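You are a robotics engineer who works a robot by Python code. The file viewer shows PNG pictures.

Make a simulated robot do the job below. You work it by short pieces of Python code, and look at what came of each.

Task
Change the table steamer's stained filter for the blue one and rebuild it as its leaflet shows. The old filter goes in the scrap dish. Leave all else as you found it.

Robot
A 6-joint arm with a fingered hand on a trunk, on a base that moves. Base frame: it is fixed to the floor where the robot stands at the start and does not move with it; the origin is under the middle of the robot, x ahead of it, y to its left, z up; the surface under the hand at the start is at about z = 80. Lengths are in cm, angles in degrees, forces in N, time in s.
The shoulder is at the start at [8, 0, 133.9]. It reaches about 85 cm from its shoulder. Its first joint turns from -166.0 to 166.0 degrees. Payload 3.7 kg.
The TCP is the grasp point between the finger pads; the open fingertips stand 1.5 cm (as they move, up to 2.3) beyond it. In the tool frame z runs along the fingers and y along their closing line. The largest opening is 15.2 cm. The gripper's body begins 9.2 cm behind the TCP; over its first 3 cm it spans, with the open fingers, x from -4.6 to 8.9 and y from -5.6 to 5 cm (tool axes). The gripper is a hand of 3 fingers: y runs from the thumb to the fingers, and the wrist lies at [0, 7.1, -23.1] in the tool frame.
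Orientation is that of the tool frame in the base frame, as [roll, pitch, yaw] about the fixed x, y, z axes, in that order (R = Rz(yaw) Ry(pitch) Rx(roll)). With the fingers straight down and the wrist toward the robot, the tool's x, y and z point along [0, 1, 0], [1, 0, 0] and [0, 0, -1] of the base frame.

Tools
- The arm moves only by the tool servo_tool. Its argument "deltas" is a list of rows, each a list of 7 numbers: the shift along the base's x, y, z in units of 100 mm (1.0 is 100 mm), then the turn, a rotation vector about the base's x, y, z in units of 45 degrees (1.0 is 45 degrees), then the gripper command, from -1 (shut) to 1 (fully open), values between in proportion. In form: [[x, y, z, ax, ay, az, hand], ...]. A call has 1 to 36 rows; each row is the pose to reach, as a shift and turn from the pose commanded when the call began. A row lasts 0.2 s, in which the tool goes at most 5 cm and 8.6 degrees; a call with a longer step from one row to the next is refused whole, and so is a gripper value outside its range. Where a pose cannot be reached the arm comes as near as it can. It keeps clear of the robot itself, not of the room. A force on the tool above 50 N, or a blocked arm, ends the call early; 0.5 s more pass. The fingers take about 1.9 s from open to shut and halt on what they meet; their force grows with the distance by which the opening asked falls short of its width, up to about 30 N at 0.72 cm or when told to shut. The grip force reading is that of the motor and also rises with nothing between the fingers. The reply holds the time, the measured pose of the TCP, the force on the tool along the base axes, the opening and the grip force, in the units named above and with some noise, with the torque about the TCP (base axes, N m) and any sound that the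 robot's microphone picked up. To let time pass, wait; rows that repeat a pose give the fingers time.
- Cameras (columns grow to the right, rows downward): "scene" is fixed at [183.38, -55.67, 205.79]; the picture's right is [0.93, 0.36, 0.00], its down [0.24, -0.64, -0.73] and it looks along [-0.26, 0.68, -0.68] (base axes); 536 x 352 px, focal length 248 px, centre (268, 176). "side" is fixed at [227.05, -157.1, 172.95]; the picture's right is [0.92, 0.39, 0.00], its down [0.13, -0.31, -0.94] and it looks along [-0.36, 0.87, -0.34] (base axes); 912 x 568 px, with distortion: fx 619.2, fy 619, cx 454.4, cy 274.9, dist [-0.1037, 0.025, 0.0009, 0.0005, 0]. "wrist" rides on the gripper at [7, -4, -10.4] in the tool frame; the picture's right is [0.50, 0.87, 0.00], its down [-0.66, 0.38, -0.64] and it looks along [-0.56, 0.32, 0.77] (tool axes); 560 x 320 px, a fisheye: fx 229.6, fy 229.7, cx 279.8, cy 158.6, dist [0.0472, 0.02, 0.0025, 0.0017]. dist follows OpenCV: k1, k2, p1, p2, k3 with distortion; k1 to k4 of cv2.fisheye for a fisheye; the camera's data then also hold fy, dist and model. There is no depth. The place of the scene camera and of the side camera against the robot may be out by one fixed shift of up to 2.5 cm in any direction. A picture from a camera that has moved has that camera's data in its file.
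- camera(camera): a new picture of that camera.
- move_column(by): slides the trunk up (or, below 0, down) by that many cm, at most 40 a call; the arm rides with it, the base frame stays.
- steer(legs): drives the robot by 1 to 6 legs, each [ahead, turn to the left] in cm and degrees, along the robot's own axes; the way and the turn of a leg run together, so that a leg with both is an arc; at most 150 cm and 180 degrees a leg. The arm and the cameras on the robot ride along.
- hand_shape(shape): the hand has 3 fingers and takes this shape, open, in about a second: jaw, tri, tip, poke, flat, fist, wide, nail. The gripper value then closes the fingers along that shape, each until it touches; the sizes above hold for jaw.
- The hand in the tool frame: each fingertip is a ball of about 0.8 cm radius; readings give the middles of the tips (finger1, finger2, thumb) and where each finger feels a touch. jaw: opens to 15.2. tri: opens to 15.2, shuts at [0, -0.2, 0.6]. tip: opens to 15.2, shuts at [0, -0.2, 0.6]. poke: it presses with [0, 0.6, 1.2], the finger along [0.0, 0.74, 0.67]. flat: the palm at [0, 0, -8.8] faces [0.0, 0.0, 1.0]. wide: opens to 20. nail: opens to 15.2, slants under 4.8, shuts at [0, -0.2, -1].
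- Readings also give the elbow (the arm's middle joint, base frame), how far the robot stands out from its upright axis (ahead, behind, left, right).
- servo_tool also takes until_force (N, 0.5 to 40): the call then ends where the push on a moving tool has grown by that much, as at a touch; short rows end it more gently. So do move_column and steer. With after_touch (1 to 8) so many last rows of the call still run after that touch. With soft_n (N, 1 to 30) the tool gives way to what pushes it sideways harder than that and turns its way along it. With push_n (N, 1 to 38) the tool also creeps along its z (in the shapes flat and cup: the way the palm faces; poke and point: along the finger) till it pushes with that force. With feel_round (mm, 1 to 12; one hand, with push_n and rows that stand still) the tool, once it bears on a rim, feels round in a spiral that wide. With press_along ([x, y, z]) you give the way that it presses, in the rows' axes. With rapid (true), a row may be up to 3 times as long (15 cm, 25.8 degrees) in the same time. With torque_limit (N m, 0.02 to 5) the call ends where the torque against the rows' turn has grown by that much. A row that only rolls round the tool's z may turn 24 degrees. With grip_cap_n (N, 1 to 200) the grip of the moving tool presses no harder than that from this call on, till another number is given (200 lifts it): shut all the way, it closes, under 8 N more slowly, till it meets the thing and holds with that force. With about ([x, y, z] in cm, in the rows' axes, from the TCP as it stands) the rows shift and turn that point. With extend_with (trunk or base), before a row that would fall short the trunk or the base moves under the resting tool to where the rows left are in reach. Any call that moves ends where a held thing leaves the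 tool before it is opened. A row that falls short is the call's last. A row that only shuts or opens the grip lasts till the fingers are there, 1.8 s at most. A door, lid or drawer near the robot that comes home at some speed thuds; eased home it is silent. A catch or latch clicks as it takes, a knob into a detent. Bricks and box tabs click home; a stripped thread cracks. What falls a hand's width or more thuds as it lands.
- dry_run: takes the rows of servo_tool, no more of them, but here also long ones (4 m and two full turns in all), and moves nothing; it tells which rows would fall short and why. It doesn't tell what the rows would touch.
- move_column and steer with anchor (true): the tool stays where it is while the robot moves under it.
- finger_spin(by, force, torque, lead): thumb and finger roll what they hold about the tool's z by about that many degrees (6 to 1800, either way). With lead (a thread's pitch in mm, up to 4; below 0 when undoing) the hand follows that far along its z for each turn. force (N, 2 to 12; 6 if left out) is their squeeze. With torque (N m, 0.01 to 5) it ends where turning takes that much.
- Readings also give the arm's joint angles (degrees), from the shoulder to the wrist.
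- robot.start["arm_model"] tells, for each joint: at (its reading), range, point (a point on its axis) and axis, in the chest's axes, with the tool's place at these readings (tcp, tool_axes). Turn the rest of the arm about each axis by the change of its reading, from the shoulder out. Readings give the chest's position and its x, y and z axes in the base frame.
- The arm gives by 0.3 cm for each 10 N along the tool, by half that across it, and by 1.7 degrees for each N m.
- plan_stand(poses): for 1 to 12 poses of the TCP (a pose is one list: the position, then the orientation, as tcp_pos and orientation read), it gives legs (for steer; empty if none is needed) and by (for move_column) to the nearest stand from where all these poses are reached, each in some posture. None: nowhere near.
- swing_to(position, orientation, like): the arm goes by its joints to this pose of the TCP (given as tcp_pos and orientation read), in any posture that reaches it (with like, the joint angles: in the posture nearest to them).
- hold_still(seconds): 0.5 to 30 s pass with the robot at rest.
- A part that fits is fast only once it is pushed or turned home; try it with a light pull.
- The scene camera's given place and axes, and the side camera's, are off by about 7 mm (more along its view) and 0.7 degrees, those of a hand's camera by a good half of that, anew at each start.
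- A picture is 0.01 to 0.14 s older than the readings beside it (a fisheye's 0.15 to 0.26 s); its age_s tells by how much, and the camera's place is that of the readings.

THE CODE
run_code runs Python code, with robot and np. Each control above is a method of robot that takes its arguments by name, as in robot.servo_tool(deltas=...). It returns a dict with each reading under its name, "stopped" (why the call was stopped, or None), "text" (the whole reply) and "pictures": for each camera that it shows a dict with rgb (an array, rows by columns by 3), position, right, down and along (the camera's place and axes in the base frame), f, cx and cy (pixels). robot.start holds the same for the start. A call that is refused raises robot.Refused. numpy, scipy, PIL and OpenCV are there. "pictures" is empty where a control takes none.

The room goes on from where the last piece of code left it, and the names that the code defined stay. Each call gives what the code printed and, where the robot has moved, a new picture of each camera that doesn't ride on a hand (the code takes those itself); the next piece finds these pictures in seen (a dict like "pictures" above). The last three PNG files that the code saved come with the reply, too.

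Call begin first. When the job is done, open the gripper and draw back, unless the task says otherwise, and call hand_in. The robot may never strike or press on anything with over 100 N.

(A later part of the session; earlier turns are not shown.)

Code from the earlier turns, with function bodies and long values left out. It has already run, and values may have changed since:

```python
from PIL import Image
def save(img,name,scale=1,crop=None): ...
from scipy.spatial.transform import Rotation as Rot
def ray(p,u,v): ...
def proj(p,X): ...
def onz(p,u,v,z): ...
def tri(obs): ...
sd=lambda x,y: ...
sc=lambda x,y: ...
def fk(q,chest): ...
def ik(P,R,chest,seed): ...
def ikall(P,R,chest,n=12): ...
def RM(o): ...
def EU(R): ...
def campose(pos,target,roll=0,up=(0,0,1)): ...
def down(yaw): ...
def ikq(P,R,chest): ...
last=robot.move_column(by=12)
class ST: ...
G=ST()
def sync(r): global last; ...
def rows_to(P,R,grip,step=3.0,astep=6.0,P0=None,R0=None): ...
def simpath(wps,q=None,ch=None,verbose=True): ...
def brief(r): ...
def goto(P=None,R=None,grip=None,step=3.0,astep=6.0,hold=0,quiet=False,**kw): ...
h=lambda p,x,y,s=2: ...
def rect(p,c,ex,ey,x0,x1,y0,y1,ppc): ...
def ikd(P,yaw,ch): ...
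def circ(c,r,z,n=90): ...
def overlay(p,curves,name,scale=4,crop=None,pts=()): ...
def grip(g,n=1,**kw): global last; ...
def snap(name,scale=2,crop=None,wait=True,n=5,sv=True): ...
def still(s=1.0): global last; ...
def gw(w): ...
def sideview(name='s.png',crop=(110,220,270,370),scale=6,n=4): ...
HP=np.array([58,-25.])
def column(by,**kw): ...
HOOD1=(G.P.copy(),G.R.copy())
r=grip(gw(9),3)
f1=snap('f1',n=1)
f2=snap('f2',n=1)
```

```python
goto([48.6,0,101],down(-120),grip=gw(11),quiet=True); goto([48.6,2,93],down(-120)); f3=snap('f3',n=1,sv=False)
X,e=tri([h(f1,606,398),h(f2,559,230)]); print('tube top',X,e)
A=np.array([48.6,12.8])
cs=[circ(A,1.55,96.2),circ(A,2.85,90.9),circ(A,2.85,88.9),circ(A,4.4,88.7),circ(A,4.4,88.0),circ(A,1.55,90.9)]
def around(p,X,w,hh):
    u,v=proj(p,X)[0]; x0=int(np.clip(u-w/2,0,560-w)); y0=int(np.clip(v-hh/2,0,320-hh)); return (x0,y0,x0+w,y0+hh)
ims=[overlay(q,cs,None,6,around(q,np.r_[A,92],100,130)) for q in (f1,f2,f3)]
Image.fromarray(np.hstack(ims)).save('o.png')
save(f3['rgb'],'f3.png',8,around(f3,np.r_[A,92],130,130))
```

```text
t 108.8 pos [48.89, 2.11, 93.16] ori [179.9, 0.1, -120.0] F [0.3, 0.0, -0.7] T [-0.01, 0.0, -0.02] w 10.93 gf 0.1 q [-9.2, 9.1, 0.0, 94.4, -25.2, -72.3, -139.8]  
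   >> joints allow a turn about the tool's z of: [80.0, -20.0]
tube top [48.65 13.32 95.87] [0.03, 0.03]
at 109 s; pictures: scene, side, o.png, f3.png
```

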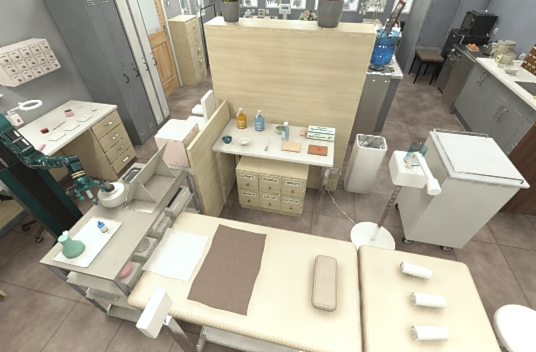

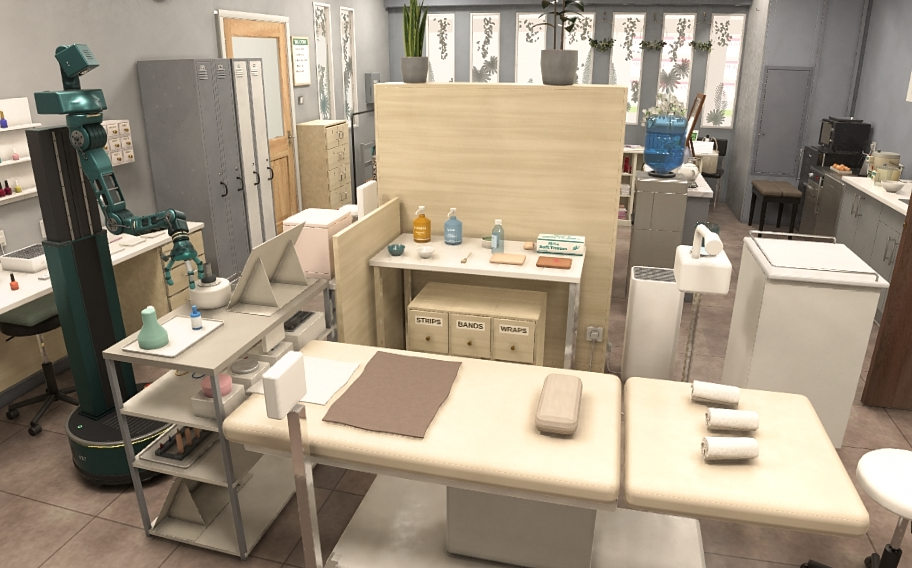

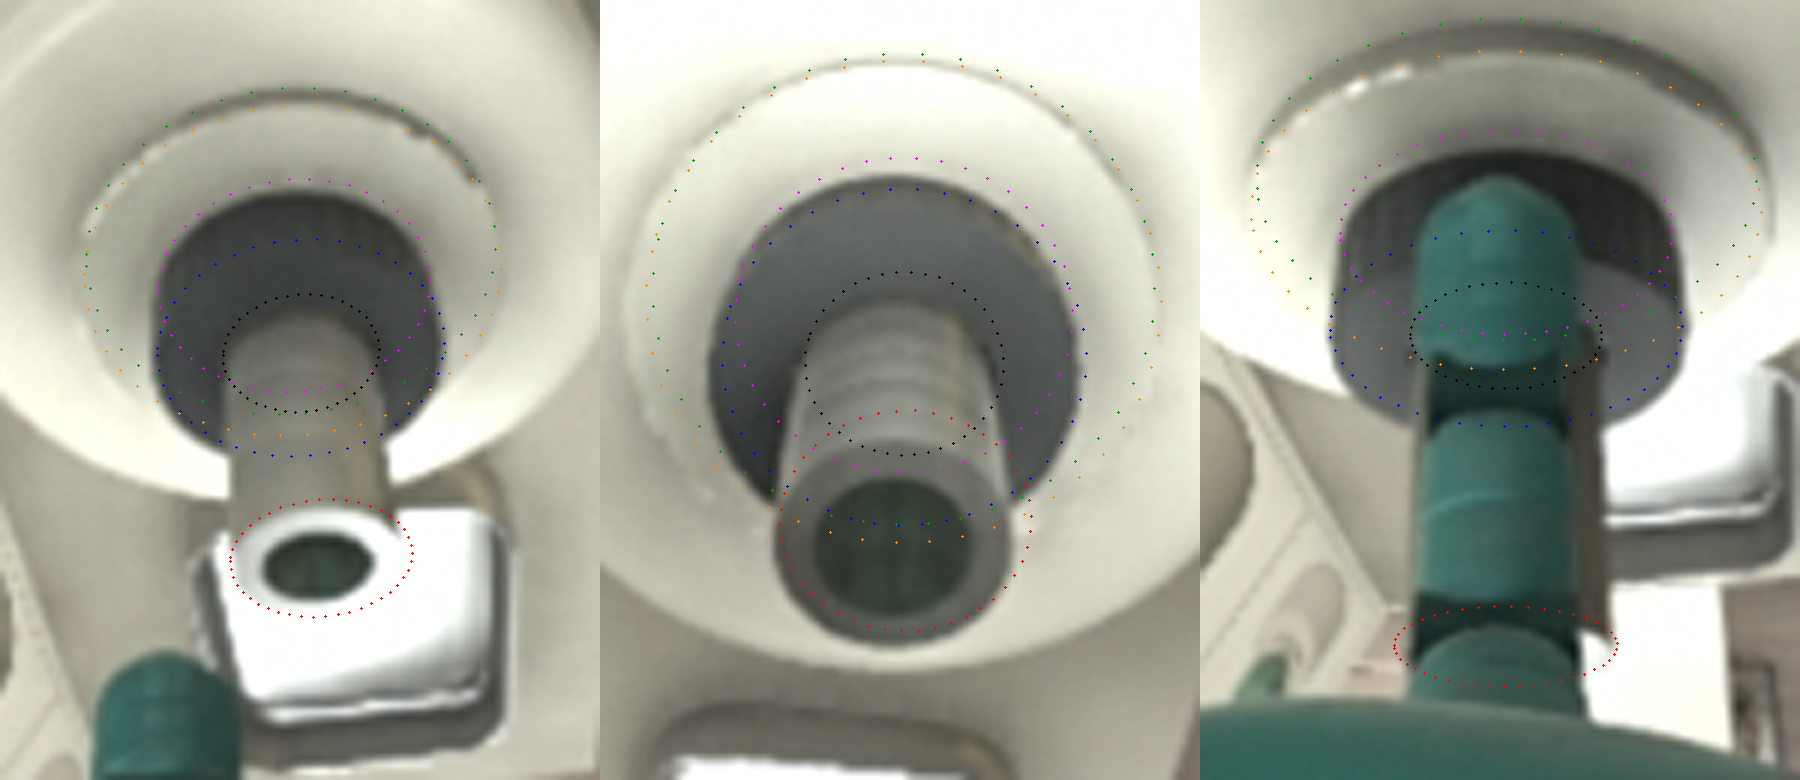

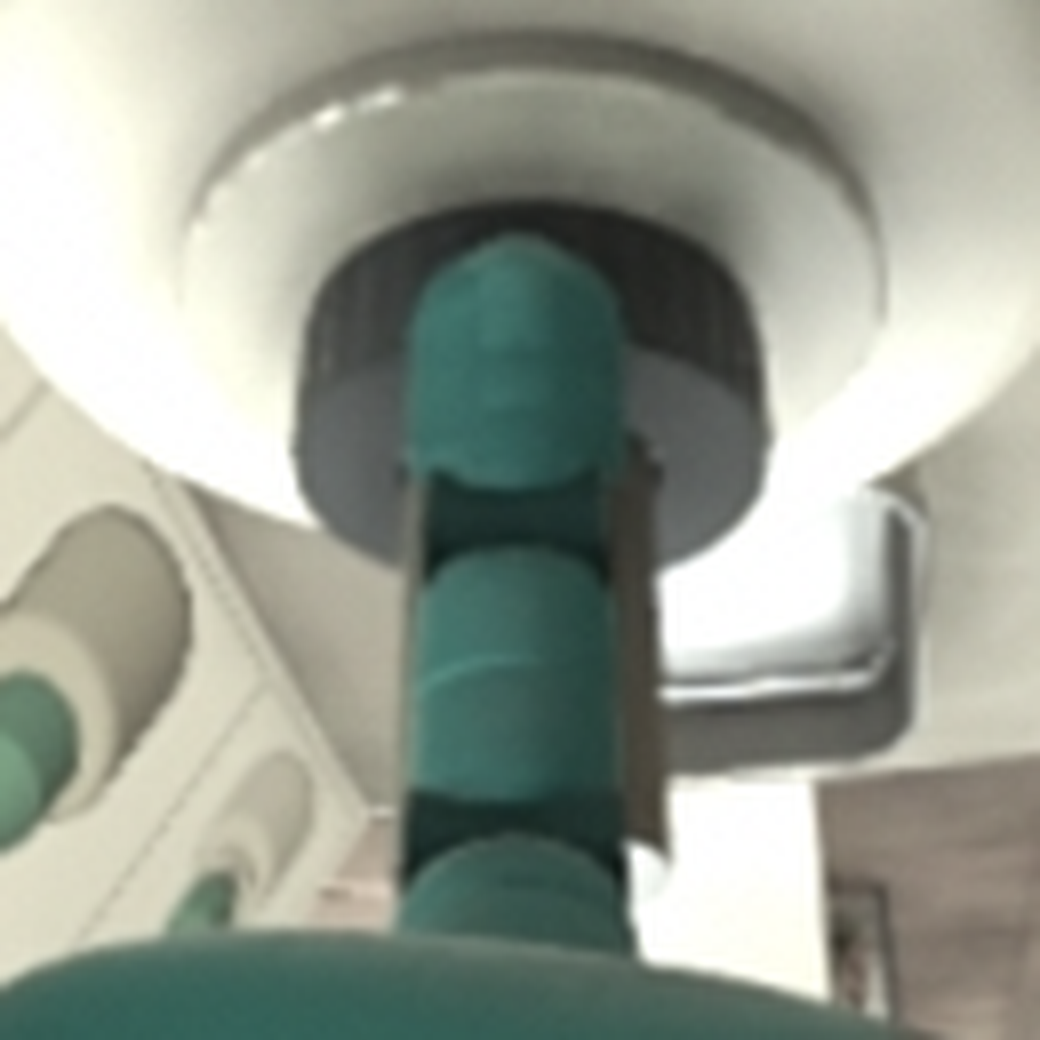

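```python
goto([48.6,2,101],down(-115),quiet=True); goto([48.65,12.85,101],down(-103),grip=gw(8.5),quiet=True)
goto([48.65,12.85,94],step=1.5,quiet=True)
goto([48.65,12.85,90.9],step=0.5,until_force=3)
brief(still()); g1=snap('g1',n=1,wait=False)
r=grip(gw(6.5),2); r=grip(-1,3,grip_cap_n=7); brief(still()); print(last['fingertips'])
g2=snap('g2',n=1,wait=False)
```

```text
t 114.9 pos [48.74, 12.97, 90.87] ori [179.9, 0.1, -102.9] F [0.2, -0.7, 0.3] T [-0.01, 0.01, -0.01] w 8.43 gf 0.1 q [-23.1, 11.8, 0.0, 86.0, -24.3, -65.8, -140.3]  
   >> joints allow a turn about the tool's z of: [110.0, -20.0]
t 115.9 pos [48.72, 12.96, 90.87] ori [179.9, 0.1, -102.9] F [-0.5, -1.3, -0.3] T [0.02, -0.01, -0.01] w 8.43 gf 0.1 q [-23.1, 11.8, 0.0, 86.1, -24.3, -65.8, -140.3]  
   >> mean force: [-0.11, -0.15, 0.06]
t 119.5 pos [48.74, 12.96, 90.85] ori [179.9, 0.1, -102.9] F [0.1, 0.2, -0.5] T [0.0, -0.07, 0.0] w 5.25 gf 6.5 q [-23.1, 11.7, 0.0, 86.0, -24.4, -65.7, -140.2]  
   >> mean force: [0.48, 0.26, 0.23]
   >> touch: [[2.57, 1.58, 0.55], [-2.34, 1.51, 0.6], [-0.01, -2.83, 0.6]]
[[3.15, 1.84, 0.56], [-2.9, 1.72, 0.65], [0.02, -3.37, 0.58]]
at 120 s; pictures: scene, side, g1.png, g2.png
```

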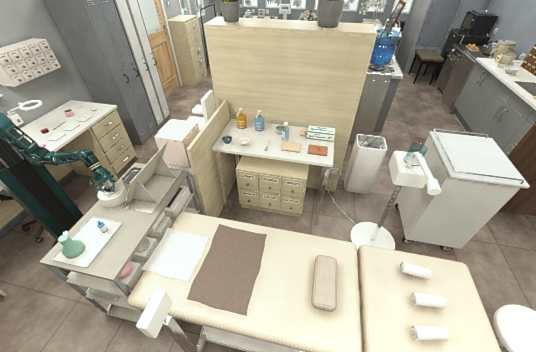

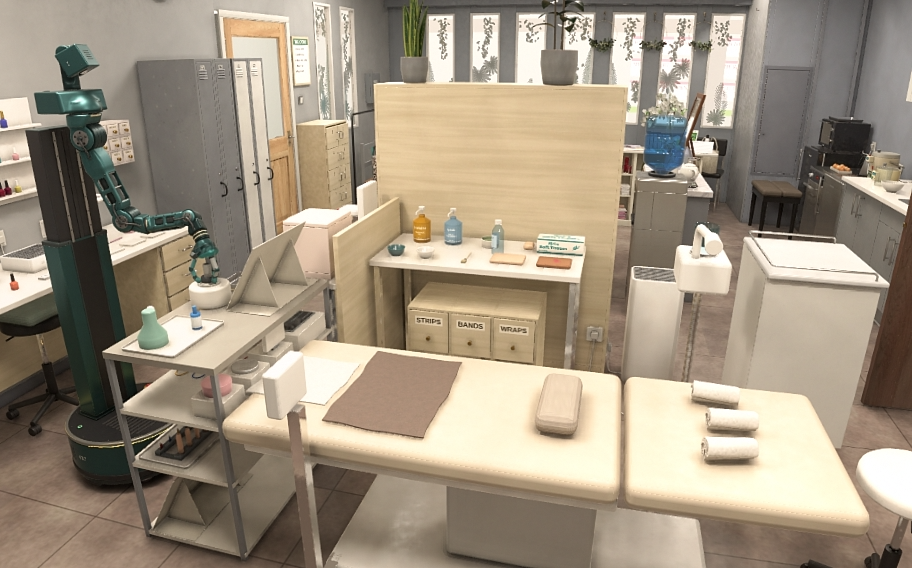

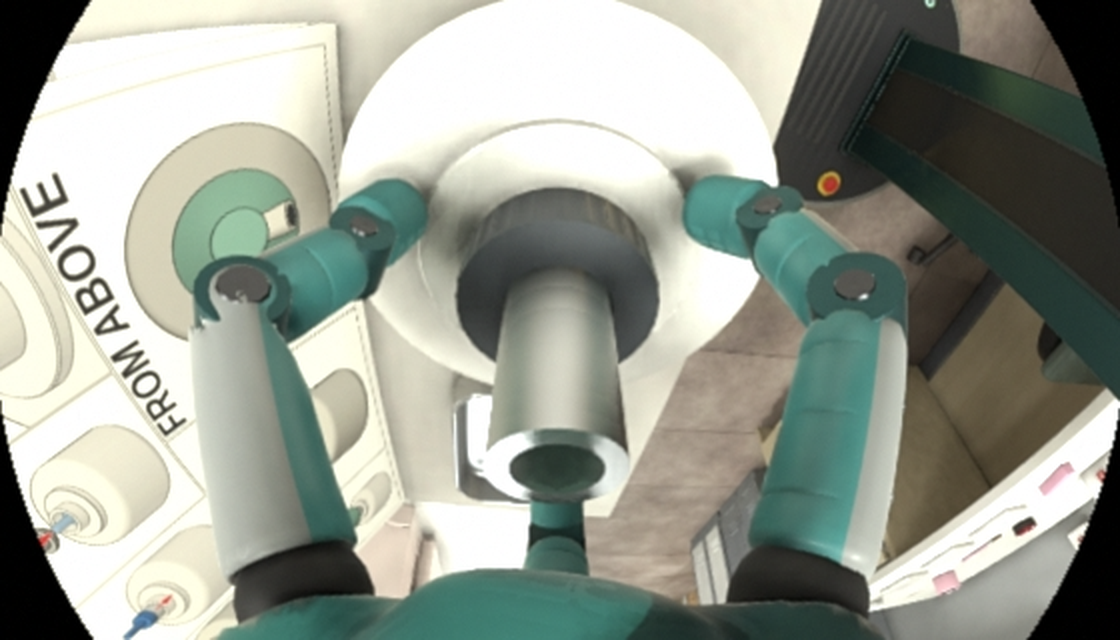

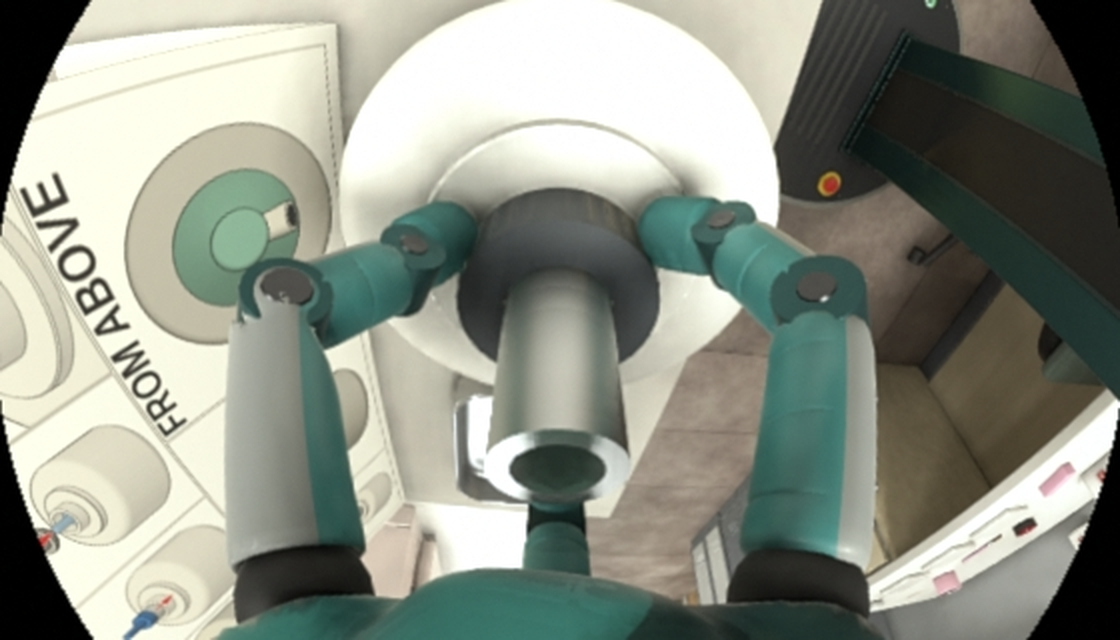

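```python
def meas(n=4):
    L=[still(0.5) for i in range(n)]
    P=np.mean([l['tcp_pos'] for l in L],0); R=Rot.from_matrix([RM(l['orientation']) for l in L]).mean().as_matrix()
    F=np.mean([l['mean force'] for l in L],0); T=np.mean([l['wrist_torque'] for l in L],0); tips=np.mean([l['fingertips'] for l in L],0)
    return P,R,F,T,tips
def center(tips):
    t=np.array(tips)[:,:2]; Am=2*(t[1:]-t[0]); b=(t[1:]**2).sum(1)-(t[0]**2).sum(); c=np.linalg.solve(Am,b)
    return c,np.linalg.norm(t[0]-c)
def report(n=3):
    P,R,F,T,tips=meas(n); c,rad=center(tips); Cw=P+R@np.r_[c,0]
    print('P',P,'eul',EU(R),'F',F,'T',T,'c_tool',c,'rad %.2f'%rad,'Cworld',Cw,'gf',last['grasp_force'])
    return P,R,F,Cw
def settle(P,R,n=2):
    Pm,Rm,_,_,_=meas(n); G.P,G.R=Pm,Rm
    goto(P,R,quiet=True,step=0.5,hold=1)
report()
A=np.array([48.63,12.82])
grip(gw(6.5),2); settle(np.r_[A,90.85],down(-103))
grip(-1,3,grip_cap_n=7); grip(-1,3,grip_cap_n=15); report()
RING0=(G.P.copy(),G.R.copy())
r=goto(G.P+[0,0,0.8],step=0.08,until_force=8); report()
```

```text
P [48.74 12.96 90.86] eul [ 179.9    0.1 -102.9] F [ 0.15 -0.01  0.06] T [-0.04 -0.04 -0.02] c_tool [0.16 0.09] rad 3.46 Cworld [48.61 12.83 90.86] gf 7.5
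P [48.54 12.65 90.85] eul [ 179.9    0.1 -102.9] F [ 1.39  0.09 -0.15] T [ 0.   -0.01 -0.03] c_tool [-0.04 -0.02] rad 3.42 Cworld [48.57 12.68 90.85] gf 14.7
t 129.6 pos [48.56, 12.65, 90.86] ori [179.9, 0.1, -103.0] F [-0.4, 0.0, -2.1] T [0.02, -0.02, -0.02] w 5.23 gf 14.8 q [-22.9, 11.4, 0.0, 86.4, -24.3, -65.7, -140.4] STOP stopped in row 8: the force on the tool changed by as much as was asked; the commanded pose now lies on the row's line, as far along as the tool got
   >> touch: [[2.44, 1.51, 0.57], [-2.45, 1.52, 0.51], [0.0, -2.95, 0.58]]
   >> joints allow a turn about the tool's z of: [110.0, -20.0]
   >> stopped in row 8: the force on the tool changed by as much as was asked; the commanded pose now lies on the row's line, as far along as the tool got
P [48.57 12.65 90.86] eul [ 179.9     0.1  -102.93] F [-0.42 -0.09 -1.74] T [ 0.01 -0.01 -0.02] c_tool [-0.04 -0.02] rad 3.42 Cworld [48.6  12.68 90.86] gf 15.0
at 131 s; pictures: scene, side
```

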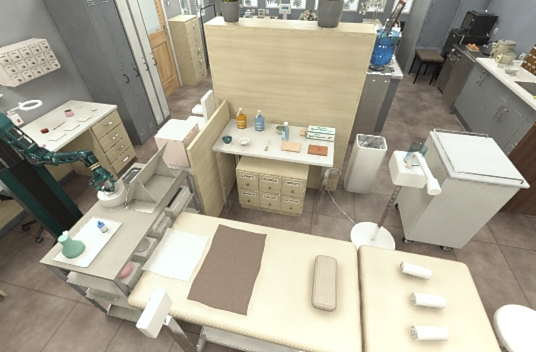

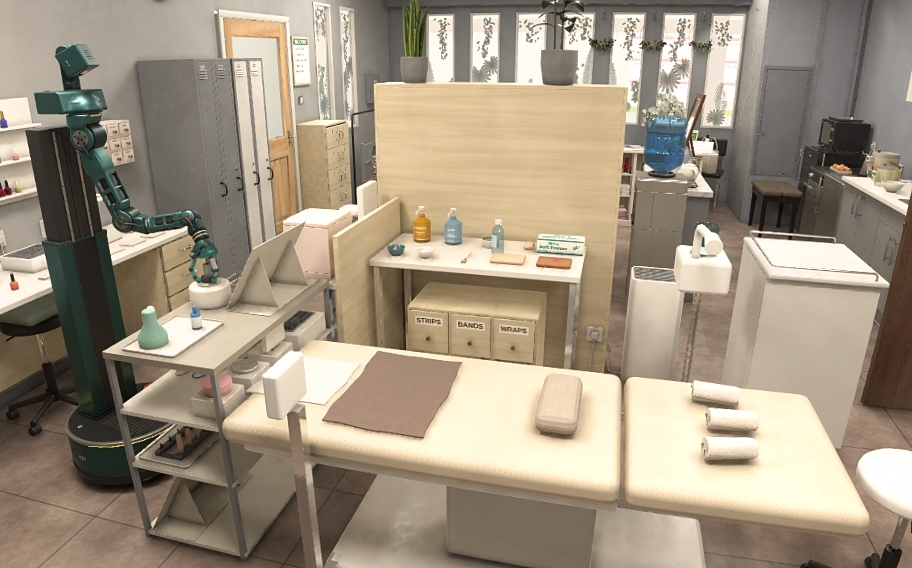

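```python
goto(G.P-[0,0,0.04],quiet=True)
g3=snap('g3',n=1,sv=False)
r=goto(R=down(-91),astep=1.0,torque_limit=0.5); report()
g4=snap('g4',n=1,sv=False)
Image.fromarray(np.hstack([overlay(q,[],None,4,(170,0,390,260)) for q in (g3,g4)])).save('o.png')
```

```text
t 136.2 pos [48.56, 12.64, 90.89] ori [-180.0, 0.0, -91.3] F [1.5, 0.7, -1.9] T [0.03, -0.02, -0.05] w 5.23 gf 14.9 q [-21.0, 10.1, 0.0, 88.3, -16.0, -61.5, -154.9]  
   >> touch: [[2.5, 1.5, 0.58], [-2.48, 1.52, 0.68], [0.0, -2.89, 0.53]]
   >> joints allow a turn about the tool's z of: [120.0, -10.0]
P [48.56 12.63 90.89] eul [180.    0.  -91.3] F [ 1.7   0.83 -2.4 ] T [ 0.02 -0.   -0.04] c_tool [-0.04 -0.02] rad 3.42 Cworld [48.58 12.67 90.89] gf 15.1
at 138 s; pictures: scene, side, o.png
```

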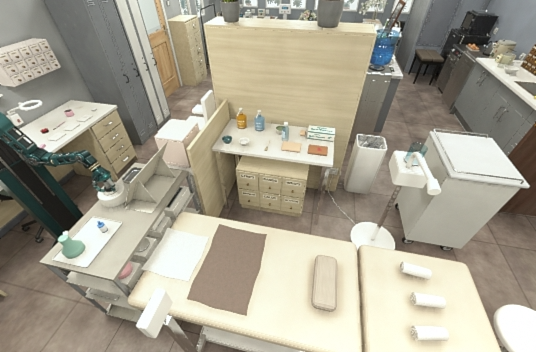

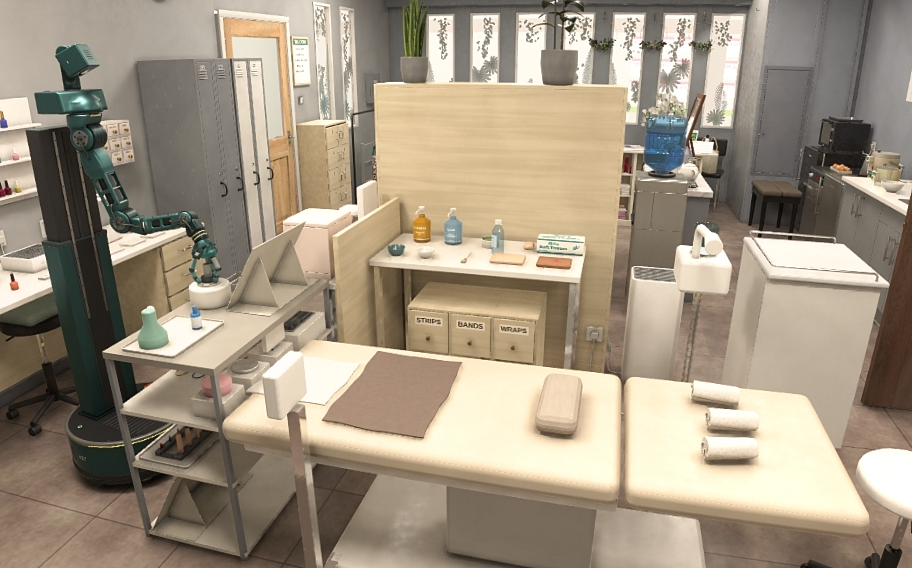

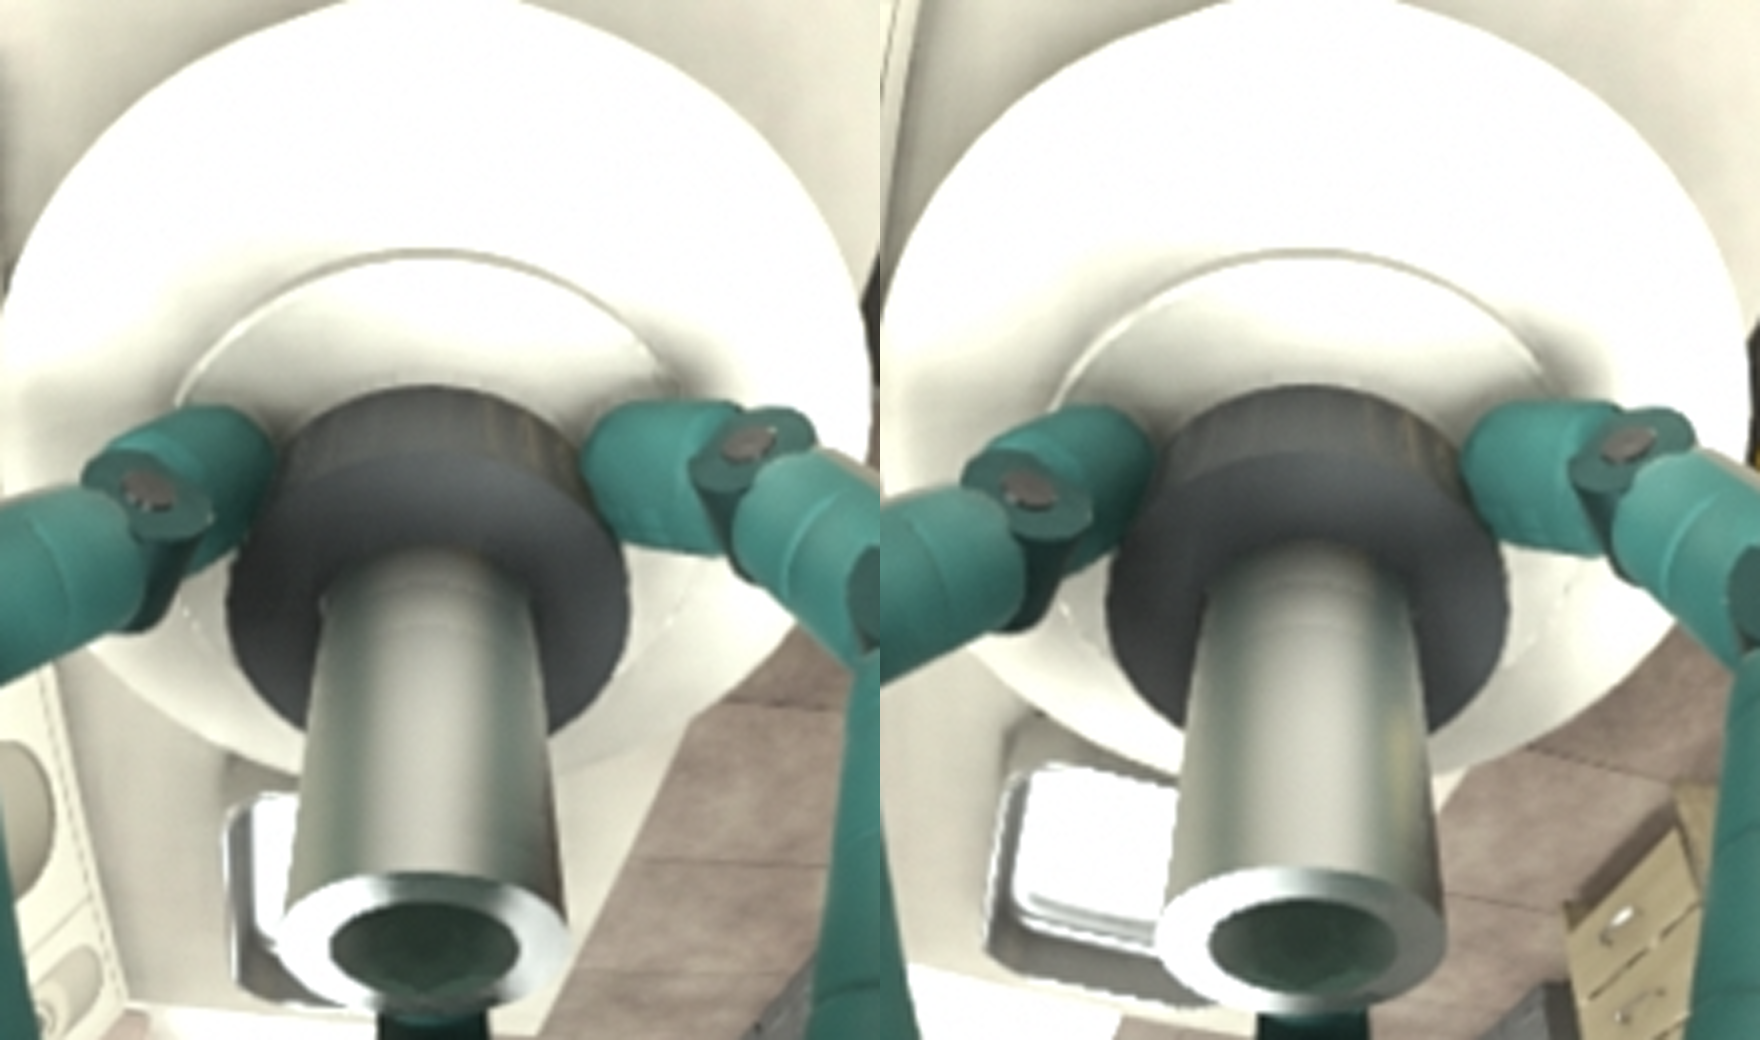

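```python
A=np.array([48.6,12.75])
grip(gw(6.8),2)
simpath([(np.r_[A,90.85],down(-130)),(np.r_[A,90.85],down(-172))])
goto(np.r_[A,90.85],down(-172),astep=7,quiet=True)
grip(-1,3,grip_cap_n=7); grip(-1,3,grip_cap_n=14); report()
turned=12
for y in [-152,-132,-112,-92]:
    r=goto(R=down(y),astep=3,torque_limit=0.5,quiet=True); 
    if r['stopped'] or 'heard' in r['text']: brief(r)
    report(1)
    if r['stopped']: break
```

```text
to [48.6  12.75 90.85] err 0.00 jump 7 [ -26.17   16.      0.     79.61  -36.73  -79.43 -112.17]
  to [48.6  12.75 90.85] err 0.00 jump 5 [ -26.49   25.93    0.     63.86  -38.48 -101.6   -75.49]
P [48.64 12.77 90.95] eul [-179.7    0.  -172.3] F [-0.41  0.1  -0.04] T [-0.02 -0.02  0.01] c_tool [-0.01 -0.09] rad 3.39 Cworld [48.66 12.69 90.95] gf 13.8
P [48.63 12.77 90.96] eul [-179.7   -0.1 -152.3] F [-0.38 -0.44  0.45] T [ 0.02 -0.05 -0.04] c_tool [-0.03 -0.08] rad 3.40 Cworld [48.69 12.72 90.96] gf 14.2
P [48.63 12.75 90.97] eul [-179.6   -0.3 -132.5] F [-0.51 -0.49 -0.05] T [ 0.02 -0.03 -0.03] c_tool [-0.03 -0.08] rad 3.40 Cworld [48.71 12.72 90.97] gf 14.1
P [48.64 12.78 90.97] eul [-179.5   -0.4 -112.2] F [-1.2  -2.57  0.29] T [-0.01  0.02 -0.05] c_tool [-0.03 -0.08] rad 3.40 Cworld [48.72 12.78 90.97] gf 13.8
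P [48.64 12.74 90.99] eul [-179.8   -0.1  -92.4] F [-0.37 -0.52 -0.09] T [-0.01 -0.06 -0.02] c_tool [-0.   -0.09] rad 3.39 Cworld [48.73 12.74 90.99] gf 14.3
at 156 s; pictures: scene, side
```

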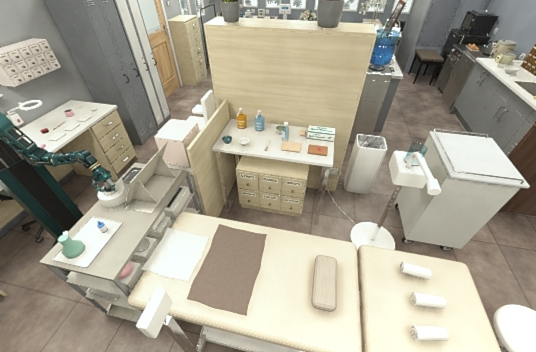

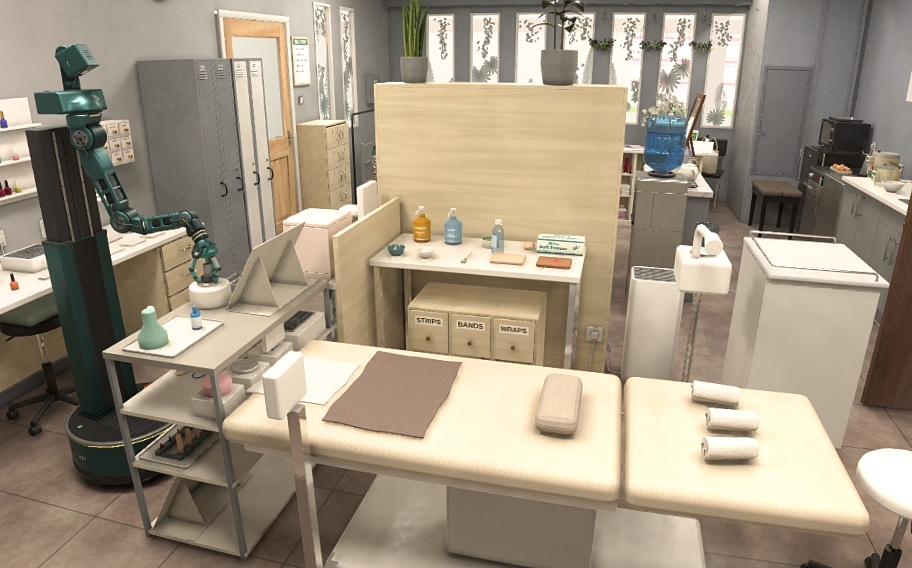

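```python
r=goto(G.P+[0,0,0.8],step=0.08,until_force=8); report()
g5=snap('g5',n=1,sv=False)
Image.fromarray(np.hstack([overlay(q,[],None,4,(170,0,390,260)) for q in (g4,g5)])).save('o.png')
```

```text
t 158.3 pos [48.65, 12.73, 91.0] ori [-179.9, -0.1, -92.4] F [-1.9, -0.7, -0.8] T [0.0, -0.01, -0.05] w 5.37 gf 14.0 q [-21.3, 10.3, 0.0, 88.1, -17.2, -61.9, -153.2] STOP stopped in row 6: the force on the tool changed by as much as was asked; the commanded pose now lies on the row's line, as far along as the tool got
   >> touch: [[2.5, 1.45, 0.54], [-2.45, 1.42, 0.6], [-0.14, -2.88, 0.64]]
   >> joints allow a turn about the tool's z of: [120.0, -10.0]
   >> stopped in row 6: the force on the tool changed by as much as was asked; the commanded pose now lies on the row's line, as far along as the tool got
P [48.63 12.74 91.01] eul [-179.83   -0.1   -92.4 ] F [-0.4  -2.15 -2.24] T [ 0.   -0.04 -0.  ] c_tool [ 0.05 -0.05] rad 3.43 Cworld [48.69 12.68 91.01] gf 14.1
at 160 s; pictures: scene, side, o.png
```

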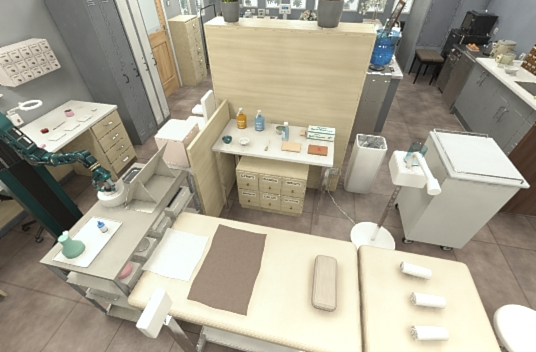

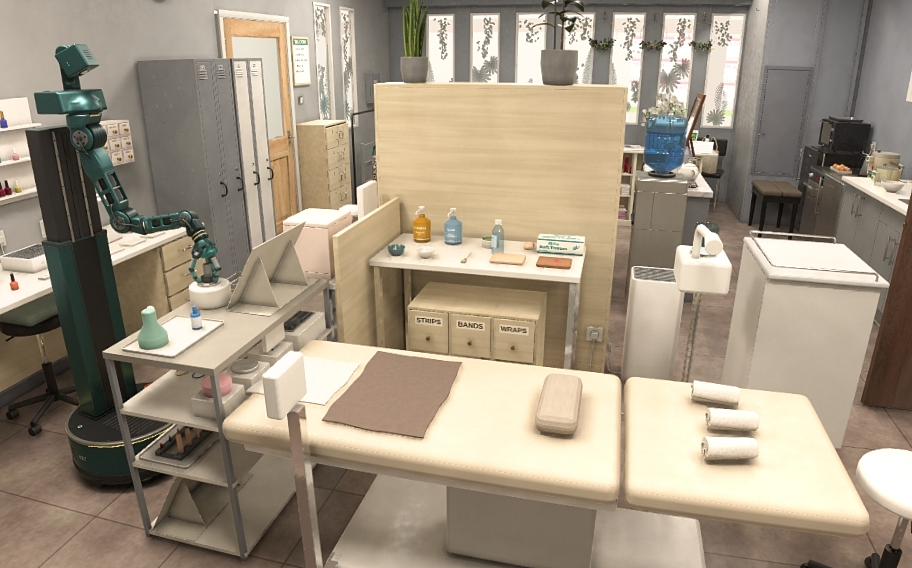

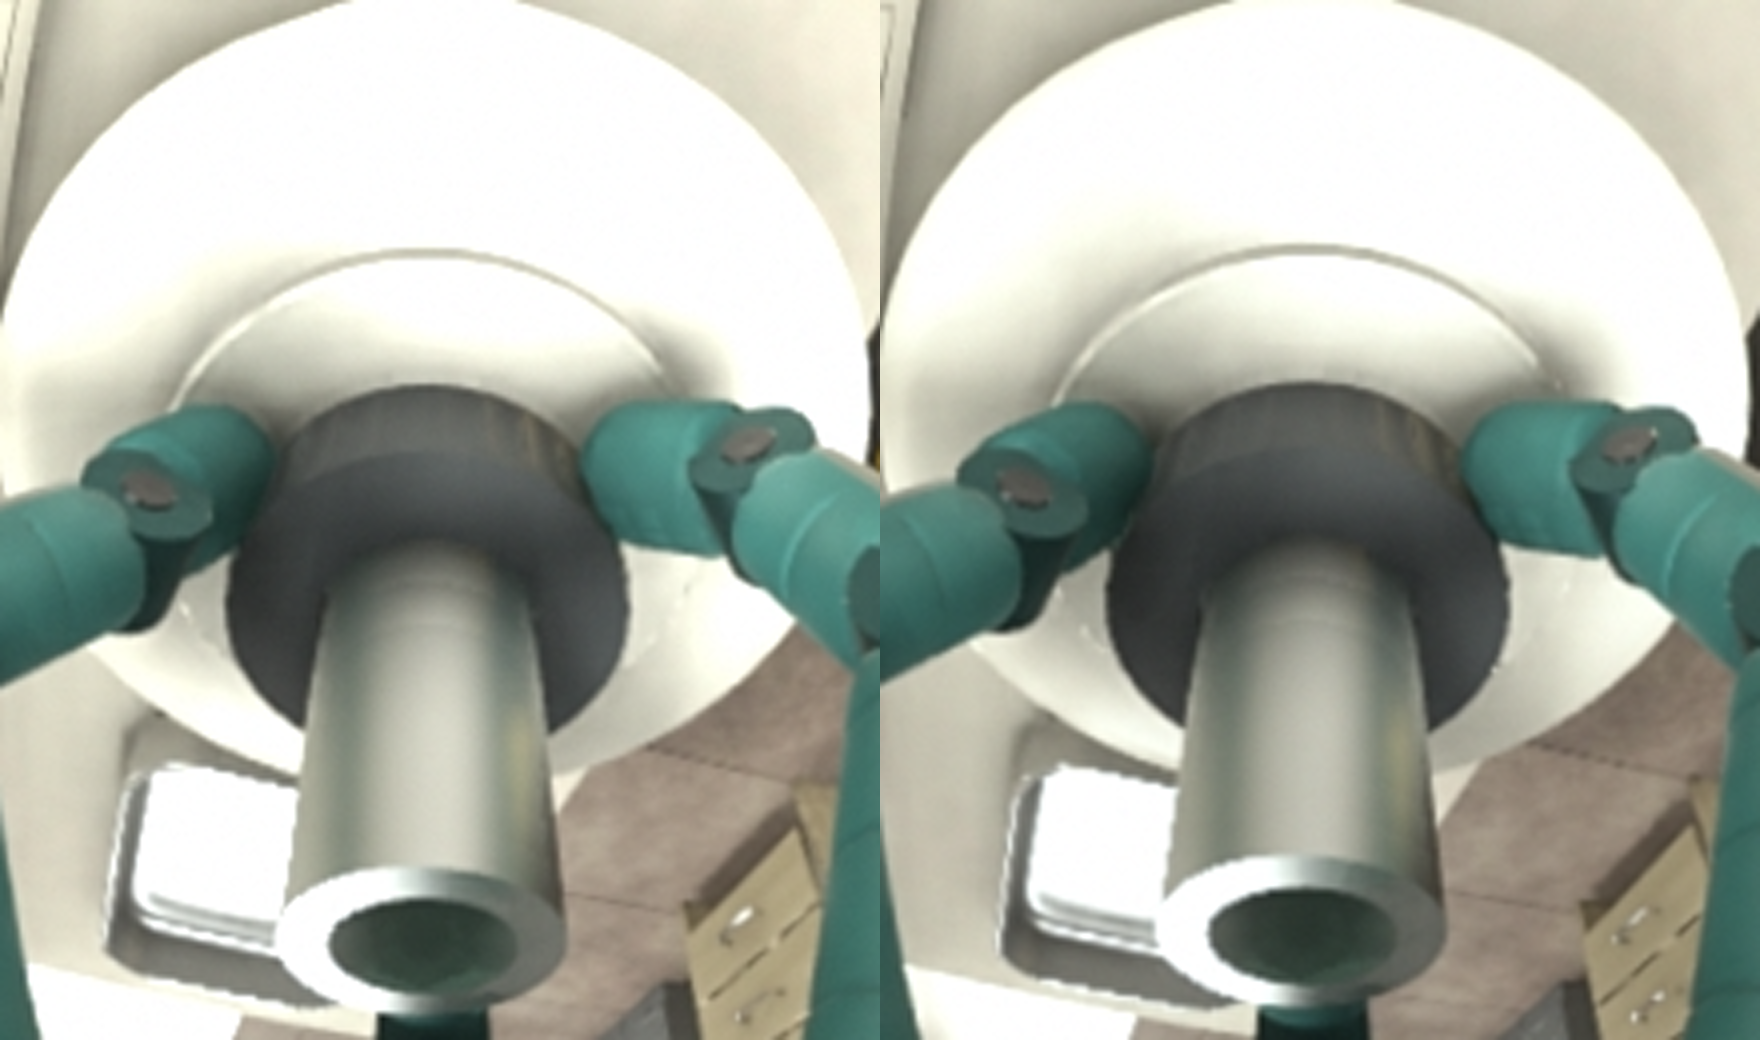

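```python
turned=92; A=np.array([48.66,12.72]); zr=90.95
def unscrew_stroke():
    global turned,zr
    grip(gw(6.8),2)
    G.P,G.R=np.array(last['tcp_pos']),RM(last['orientation'])
    goto(np.r_[A,zr],down(-172),astep=7,quiet=True)
    grip(-1,2,grip_cap_n=7); grip(-1,2,grip_cap_n=14)
    r=goto(np.r_[A,zr+0.08],down(-92),astep=4,torque_limit=0.5,quiet=True)
    if r['stopped'] or 'heard' in r['text']: brief(r)
    turned+=EU(G.R)[2]+172
    P,R,F,Cw=report(1)
    r=goto(G.P+[0,0,0.6],step=0.08,until_force=5,quiet=True)
    print(' turned',turned,'pull ->',r['tcp_pos'],r['wrist_force'],'held' if r['stopped'] else 'FREE', [l for l in r['text'].split('\n') if 'heard' in l])
    zr+=0.08
    return r
for i in range(3):
    r=unscrew_stroke()
    if not r['stopped']: break
g6=snap('g6',n=1,sv=False)
Image.fromarray(np.hstack([overlay(q,[],None,4,(170,0,390,260)) for q in (g4,g6)])).save('o.png')
```

```text
P [48.9  12.77 90.89] eul [-179.7   -0.2  -91.9] F [ 4.22  1.41 -0.21] T [ 0.01 -0.02  0.  ] c_tool [-0.01  0.22] rad 3.39 Cworld [48.68 12.78 90.89] gf 14.1
 turned 172.00000000000003 pull -> [48.89, 12.77, 90.89] [3.9, 2.1, -0.9] held []
P [48.65 12.58 91.02] eul [-179.7    0.   -92.2] F [ 3.12 -3.45  0.25] T [-0.04 -0.04 -0.05] c_tool [-0.11  0.15] rad 3.36 Cworld [48.51 12.7  91.02] gf 14.2
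 turned 252.00000000000006 pull -> [48.63, 12.57, 91.03] [4.1, -0.8, -0.6] held []
P [48.59 12.68 91.26] eul [179.6   0.2 -91.7] F [ 2.6  -2.3   0.27] T [ 0.   -0.06 -0.04] c_tool [ 0.03 -0.01] rad 3.37 Cworld [48.6  12.65 91.26] gf 14.7
 turned 332.00000000000006 pull -> [48.59, 12.68, 91.26] [2.7, -2.6, 0.4] held []
at 200 s; pictures: scene, side, o.png
```

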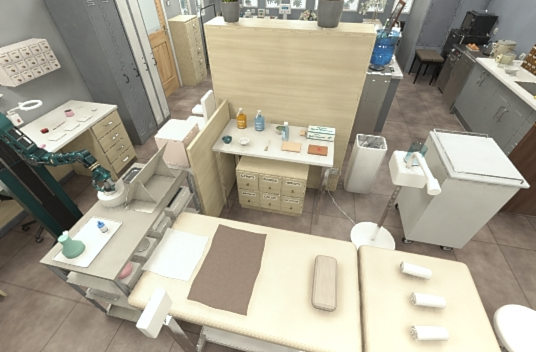

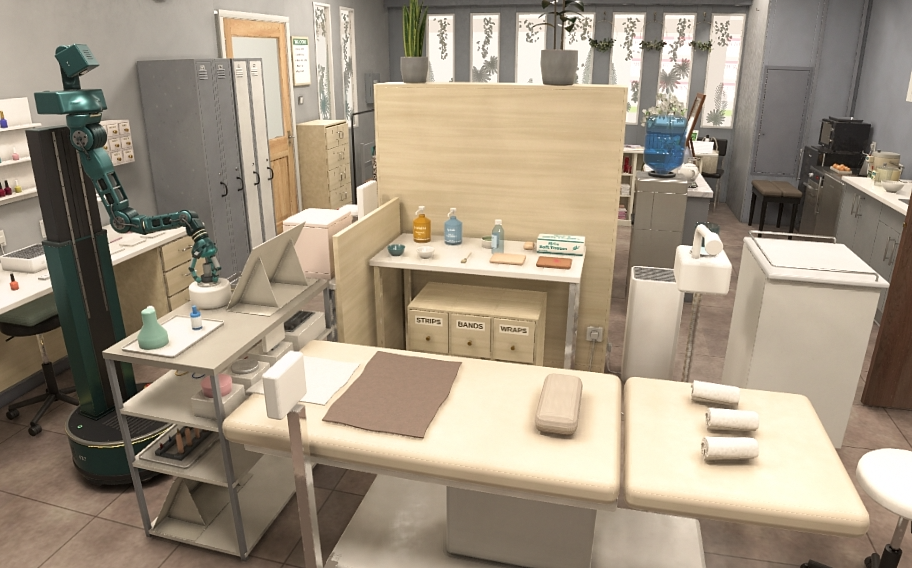

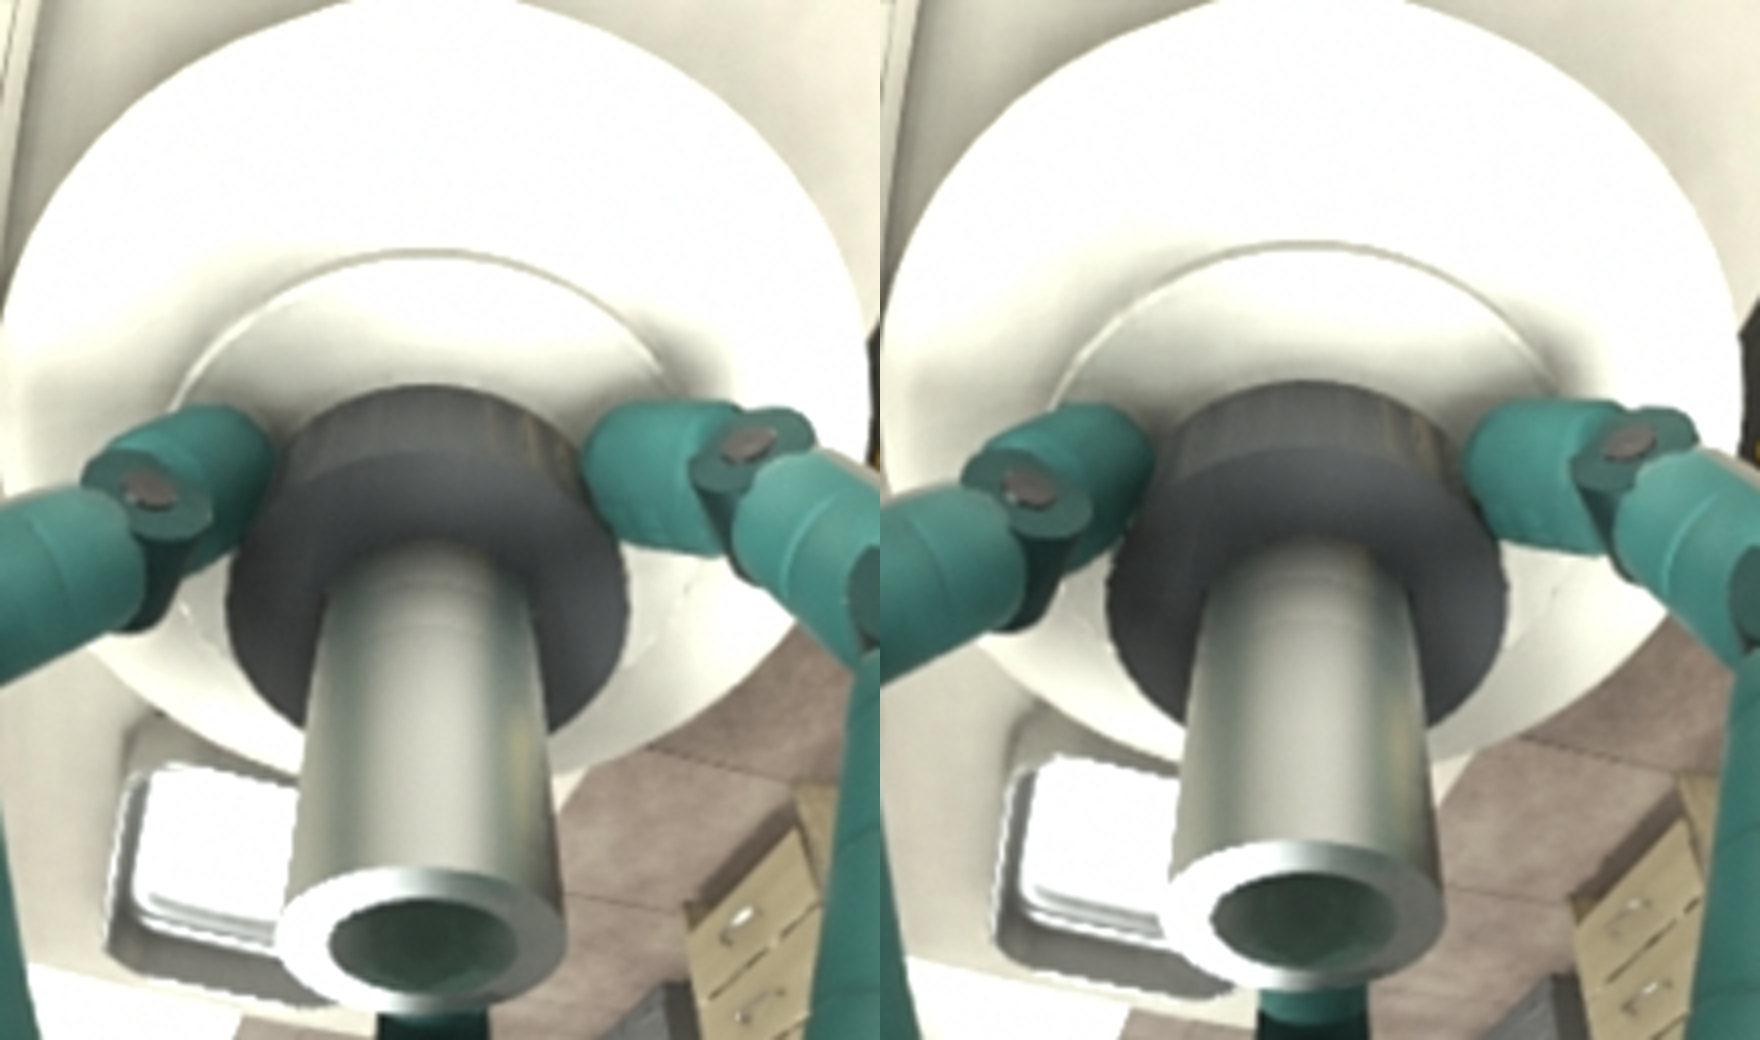

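```python
A=np.array([48.62,12.72])
for i in range(4):
    r=unscrew_stroke()
    if not r['stopped']: break
g7=snap('g7',n=1,sv=False)
Image.fromarray(np.hstack([overlay(q,[],None,4,(170,0,390,260)) for q in (g4,g7)])).save('o.png')
```

```text
P [48.61 12.77 91.41] eul [179.8  -0.4 -91.6] F [-2.27 -3.03  0.13] T [ 0.01  0.02 -0.05] c_tool [ 0.01 -0.07] rad 3.41 Cworld [48.68 12.76 91.41] gf 13.9
 turned 412.00000000000006 pull -> [48.6, 12.77, 91.43] [-1.2, -2.5, 0.3] held []
P [48.72 12.86 91.22] eul [-179.9    0.   -92.4] F [-1.29  2.49 -0.33] T [ 0.05 -0.01 -0.04] c_tool [ 0.04 -0.  ] rad 3.44 Cworld [48.72 12.82 91.22] gf 14.6
 turned 492.0000000000001 pull -> [48.71, 12.87, 91.22] [-0.7, 0.8, 0.0] held []
P [48.63 12.71 91.36] eul [-180.     0.1  -92. ] F [2.46 0.37 0.1 ] T [ 0.01  0.01 -0.03] c_tool [-0.06  0.02] rad 3.38 Cworld [48.61 12.77 91.36] gf 13.5
 turned 572.0000000000001 pull -> [48.64, 12.71, 91.38] [1.9, 0.4, 0.1] held []
P [48.59 12.83 91.39] eul [-179.9    0.   -92.3] F [-0.21 -0.76 -0.3 ] T [ 0.03  0.01 -0.06] c_tool [ 0.06 -0.08] rad 3.45 Cworld [48.67 12.77 91.39] gf 13.8
 turned 652.0000000000001 pull -> [48.6, 12.83, 91.39] [0.4, -0.1, -0.1] held []
at 254 s; pictures: scene, side, o.png
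```

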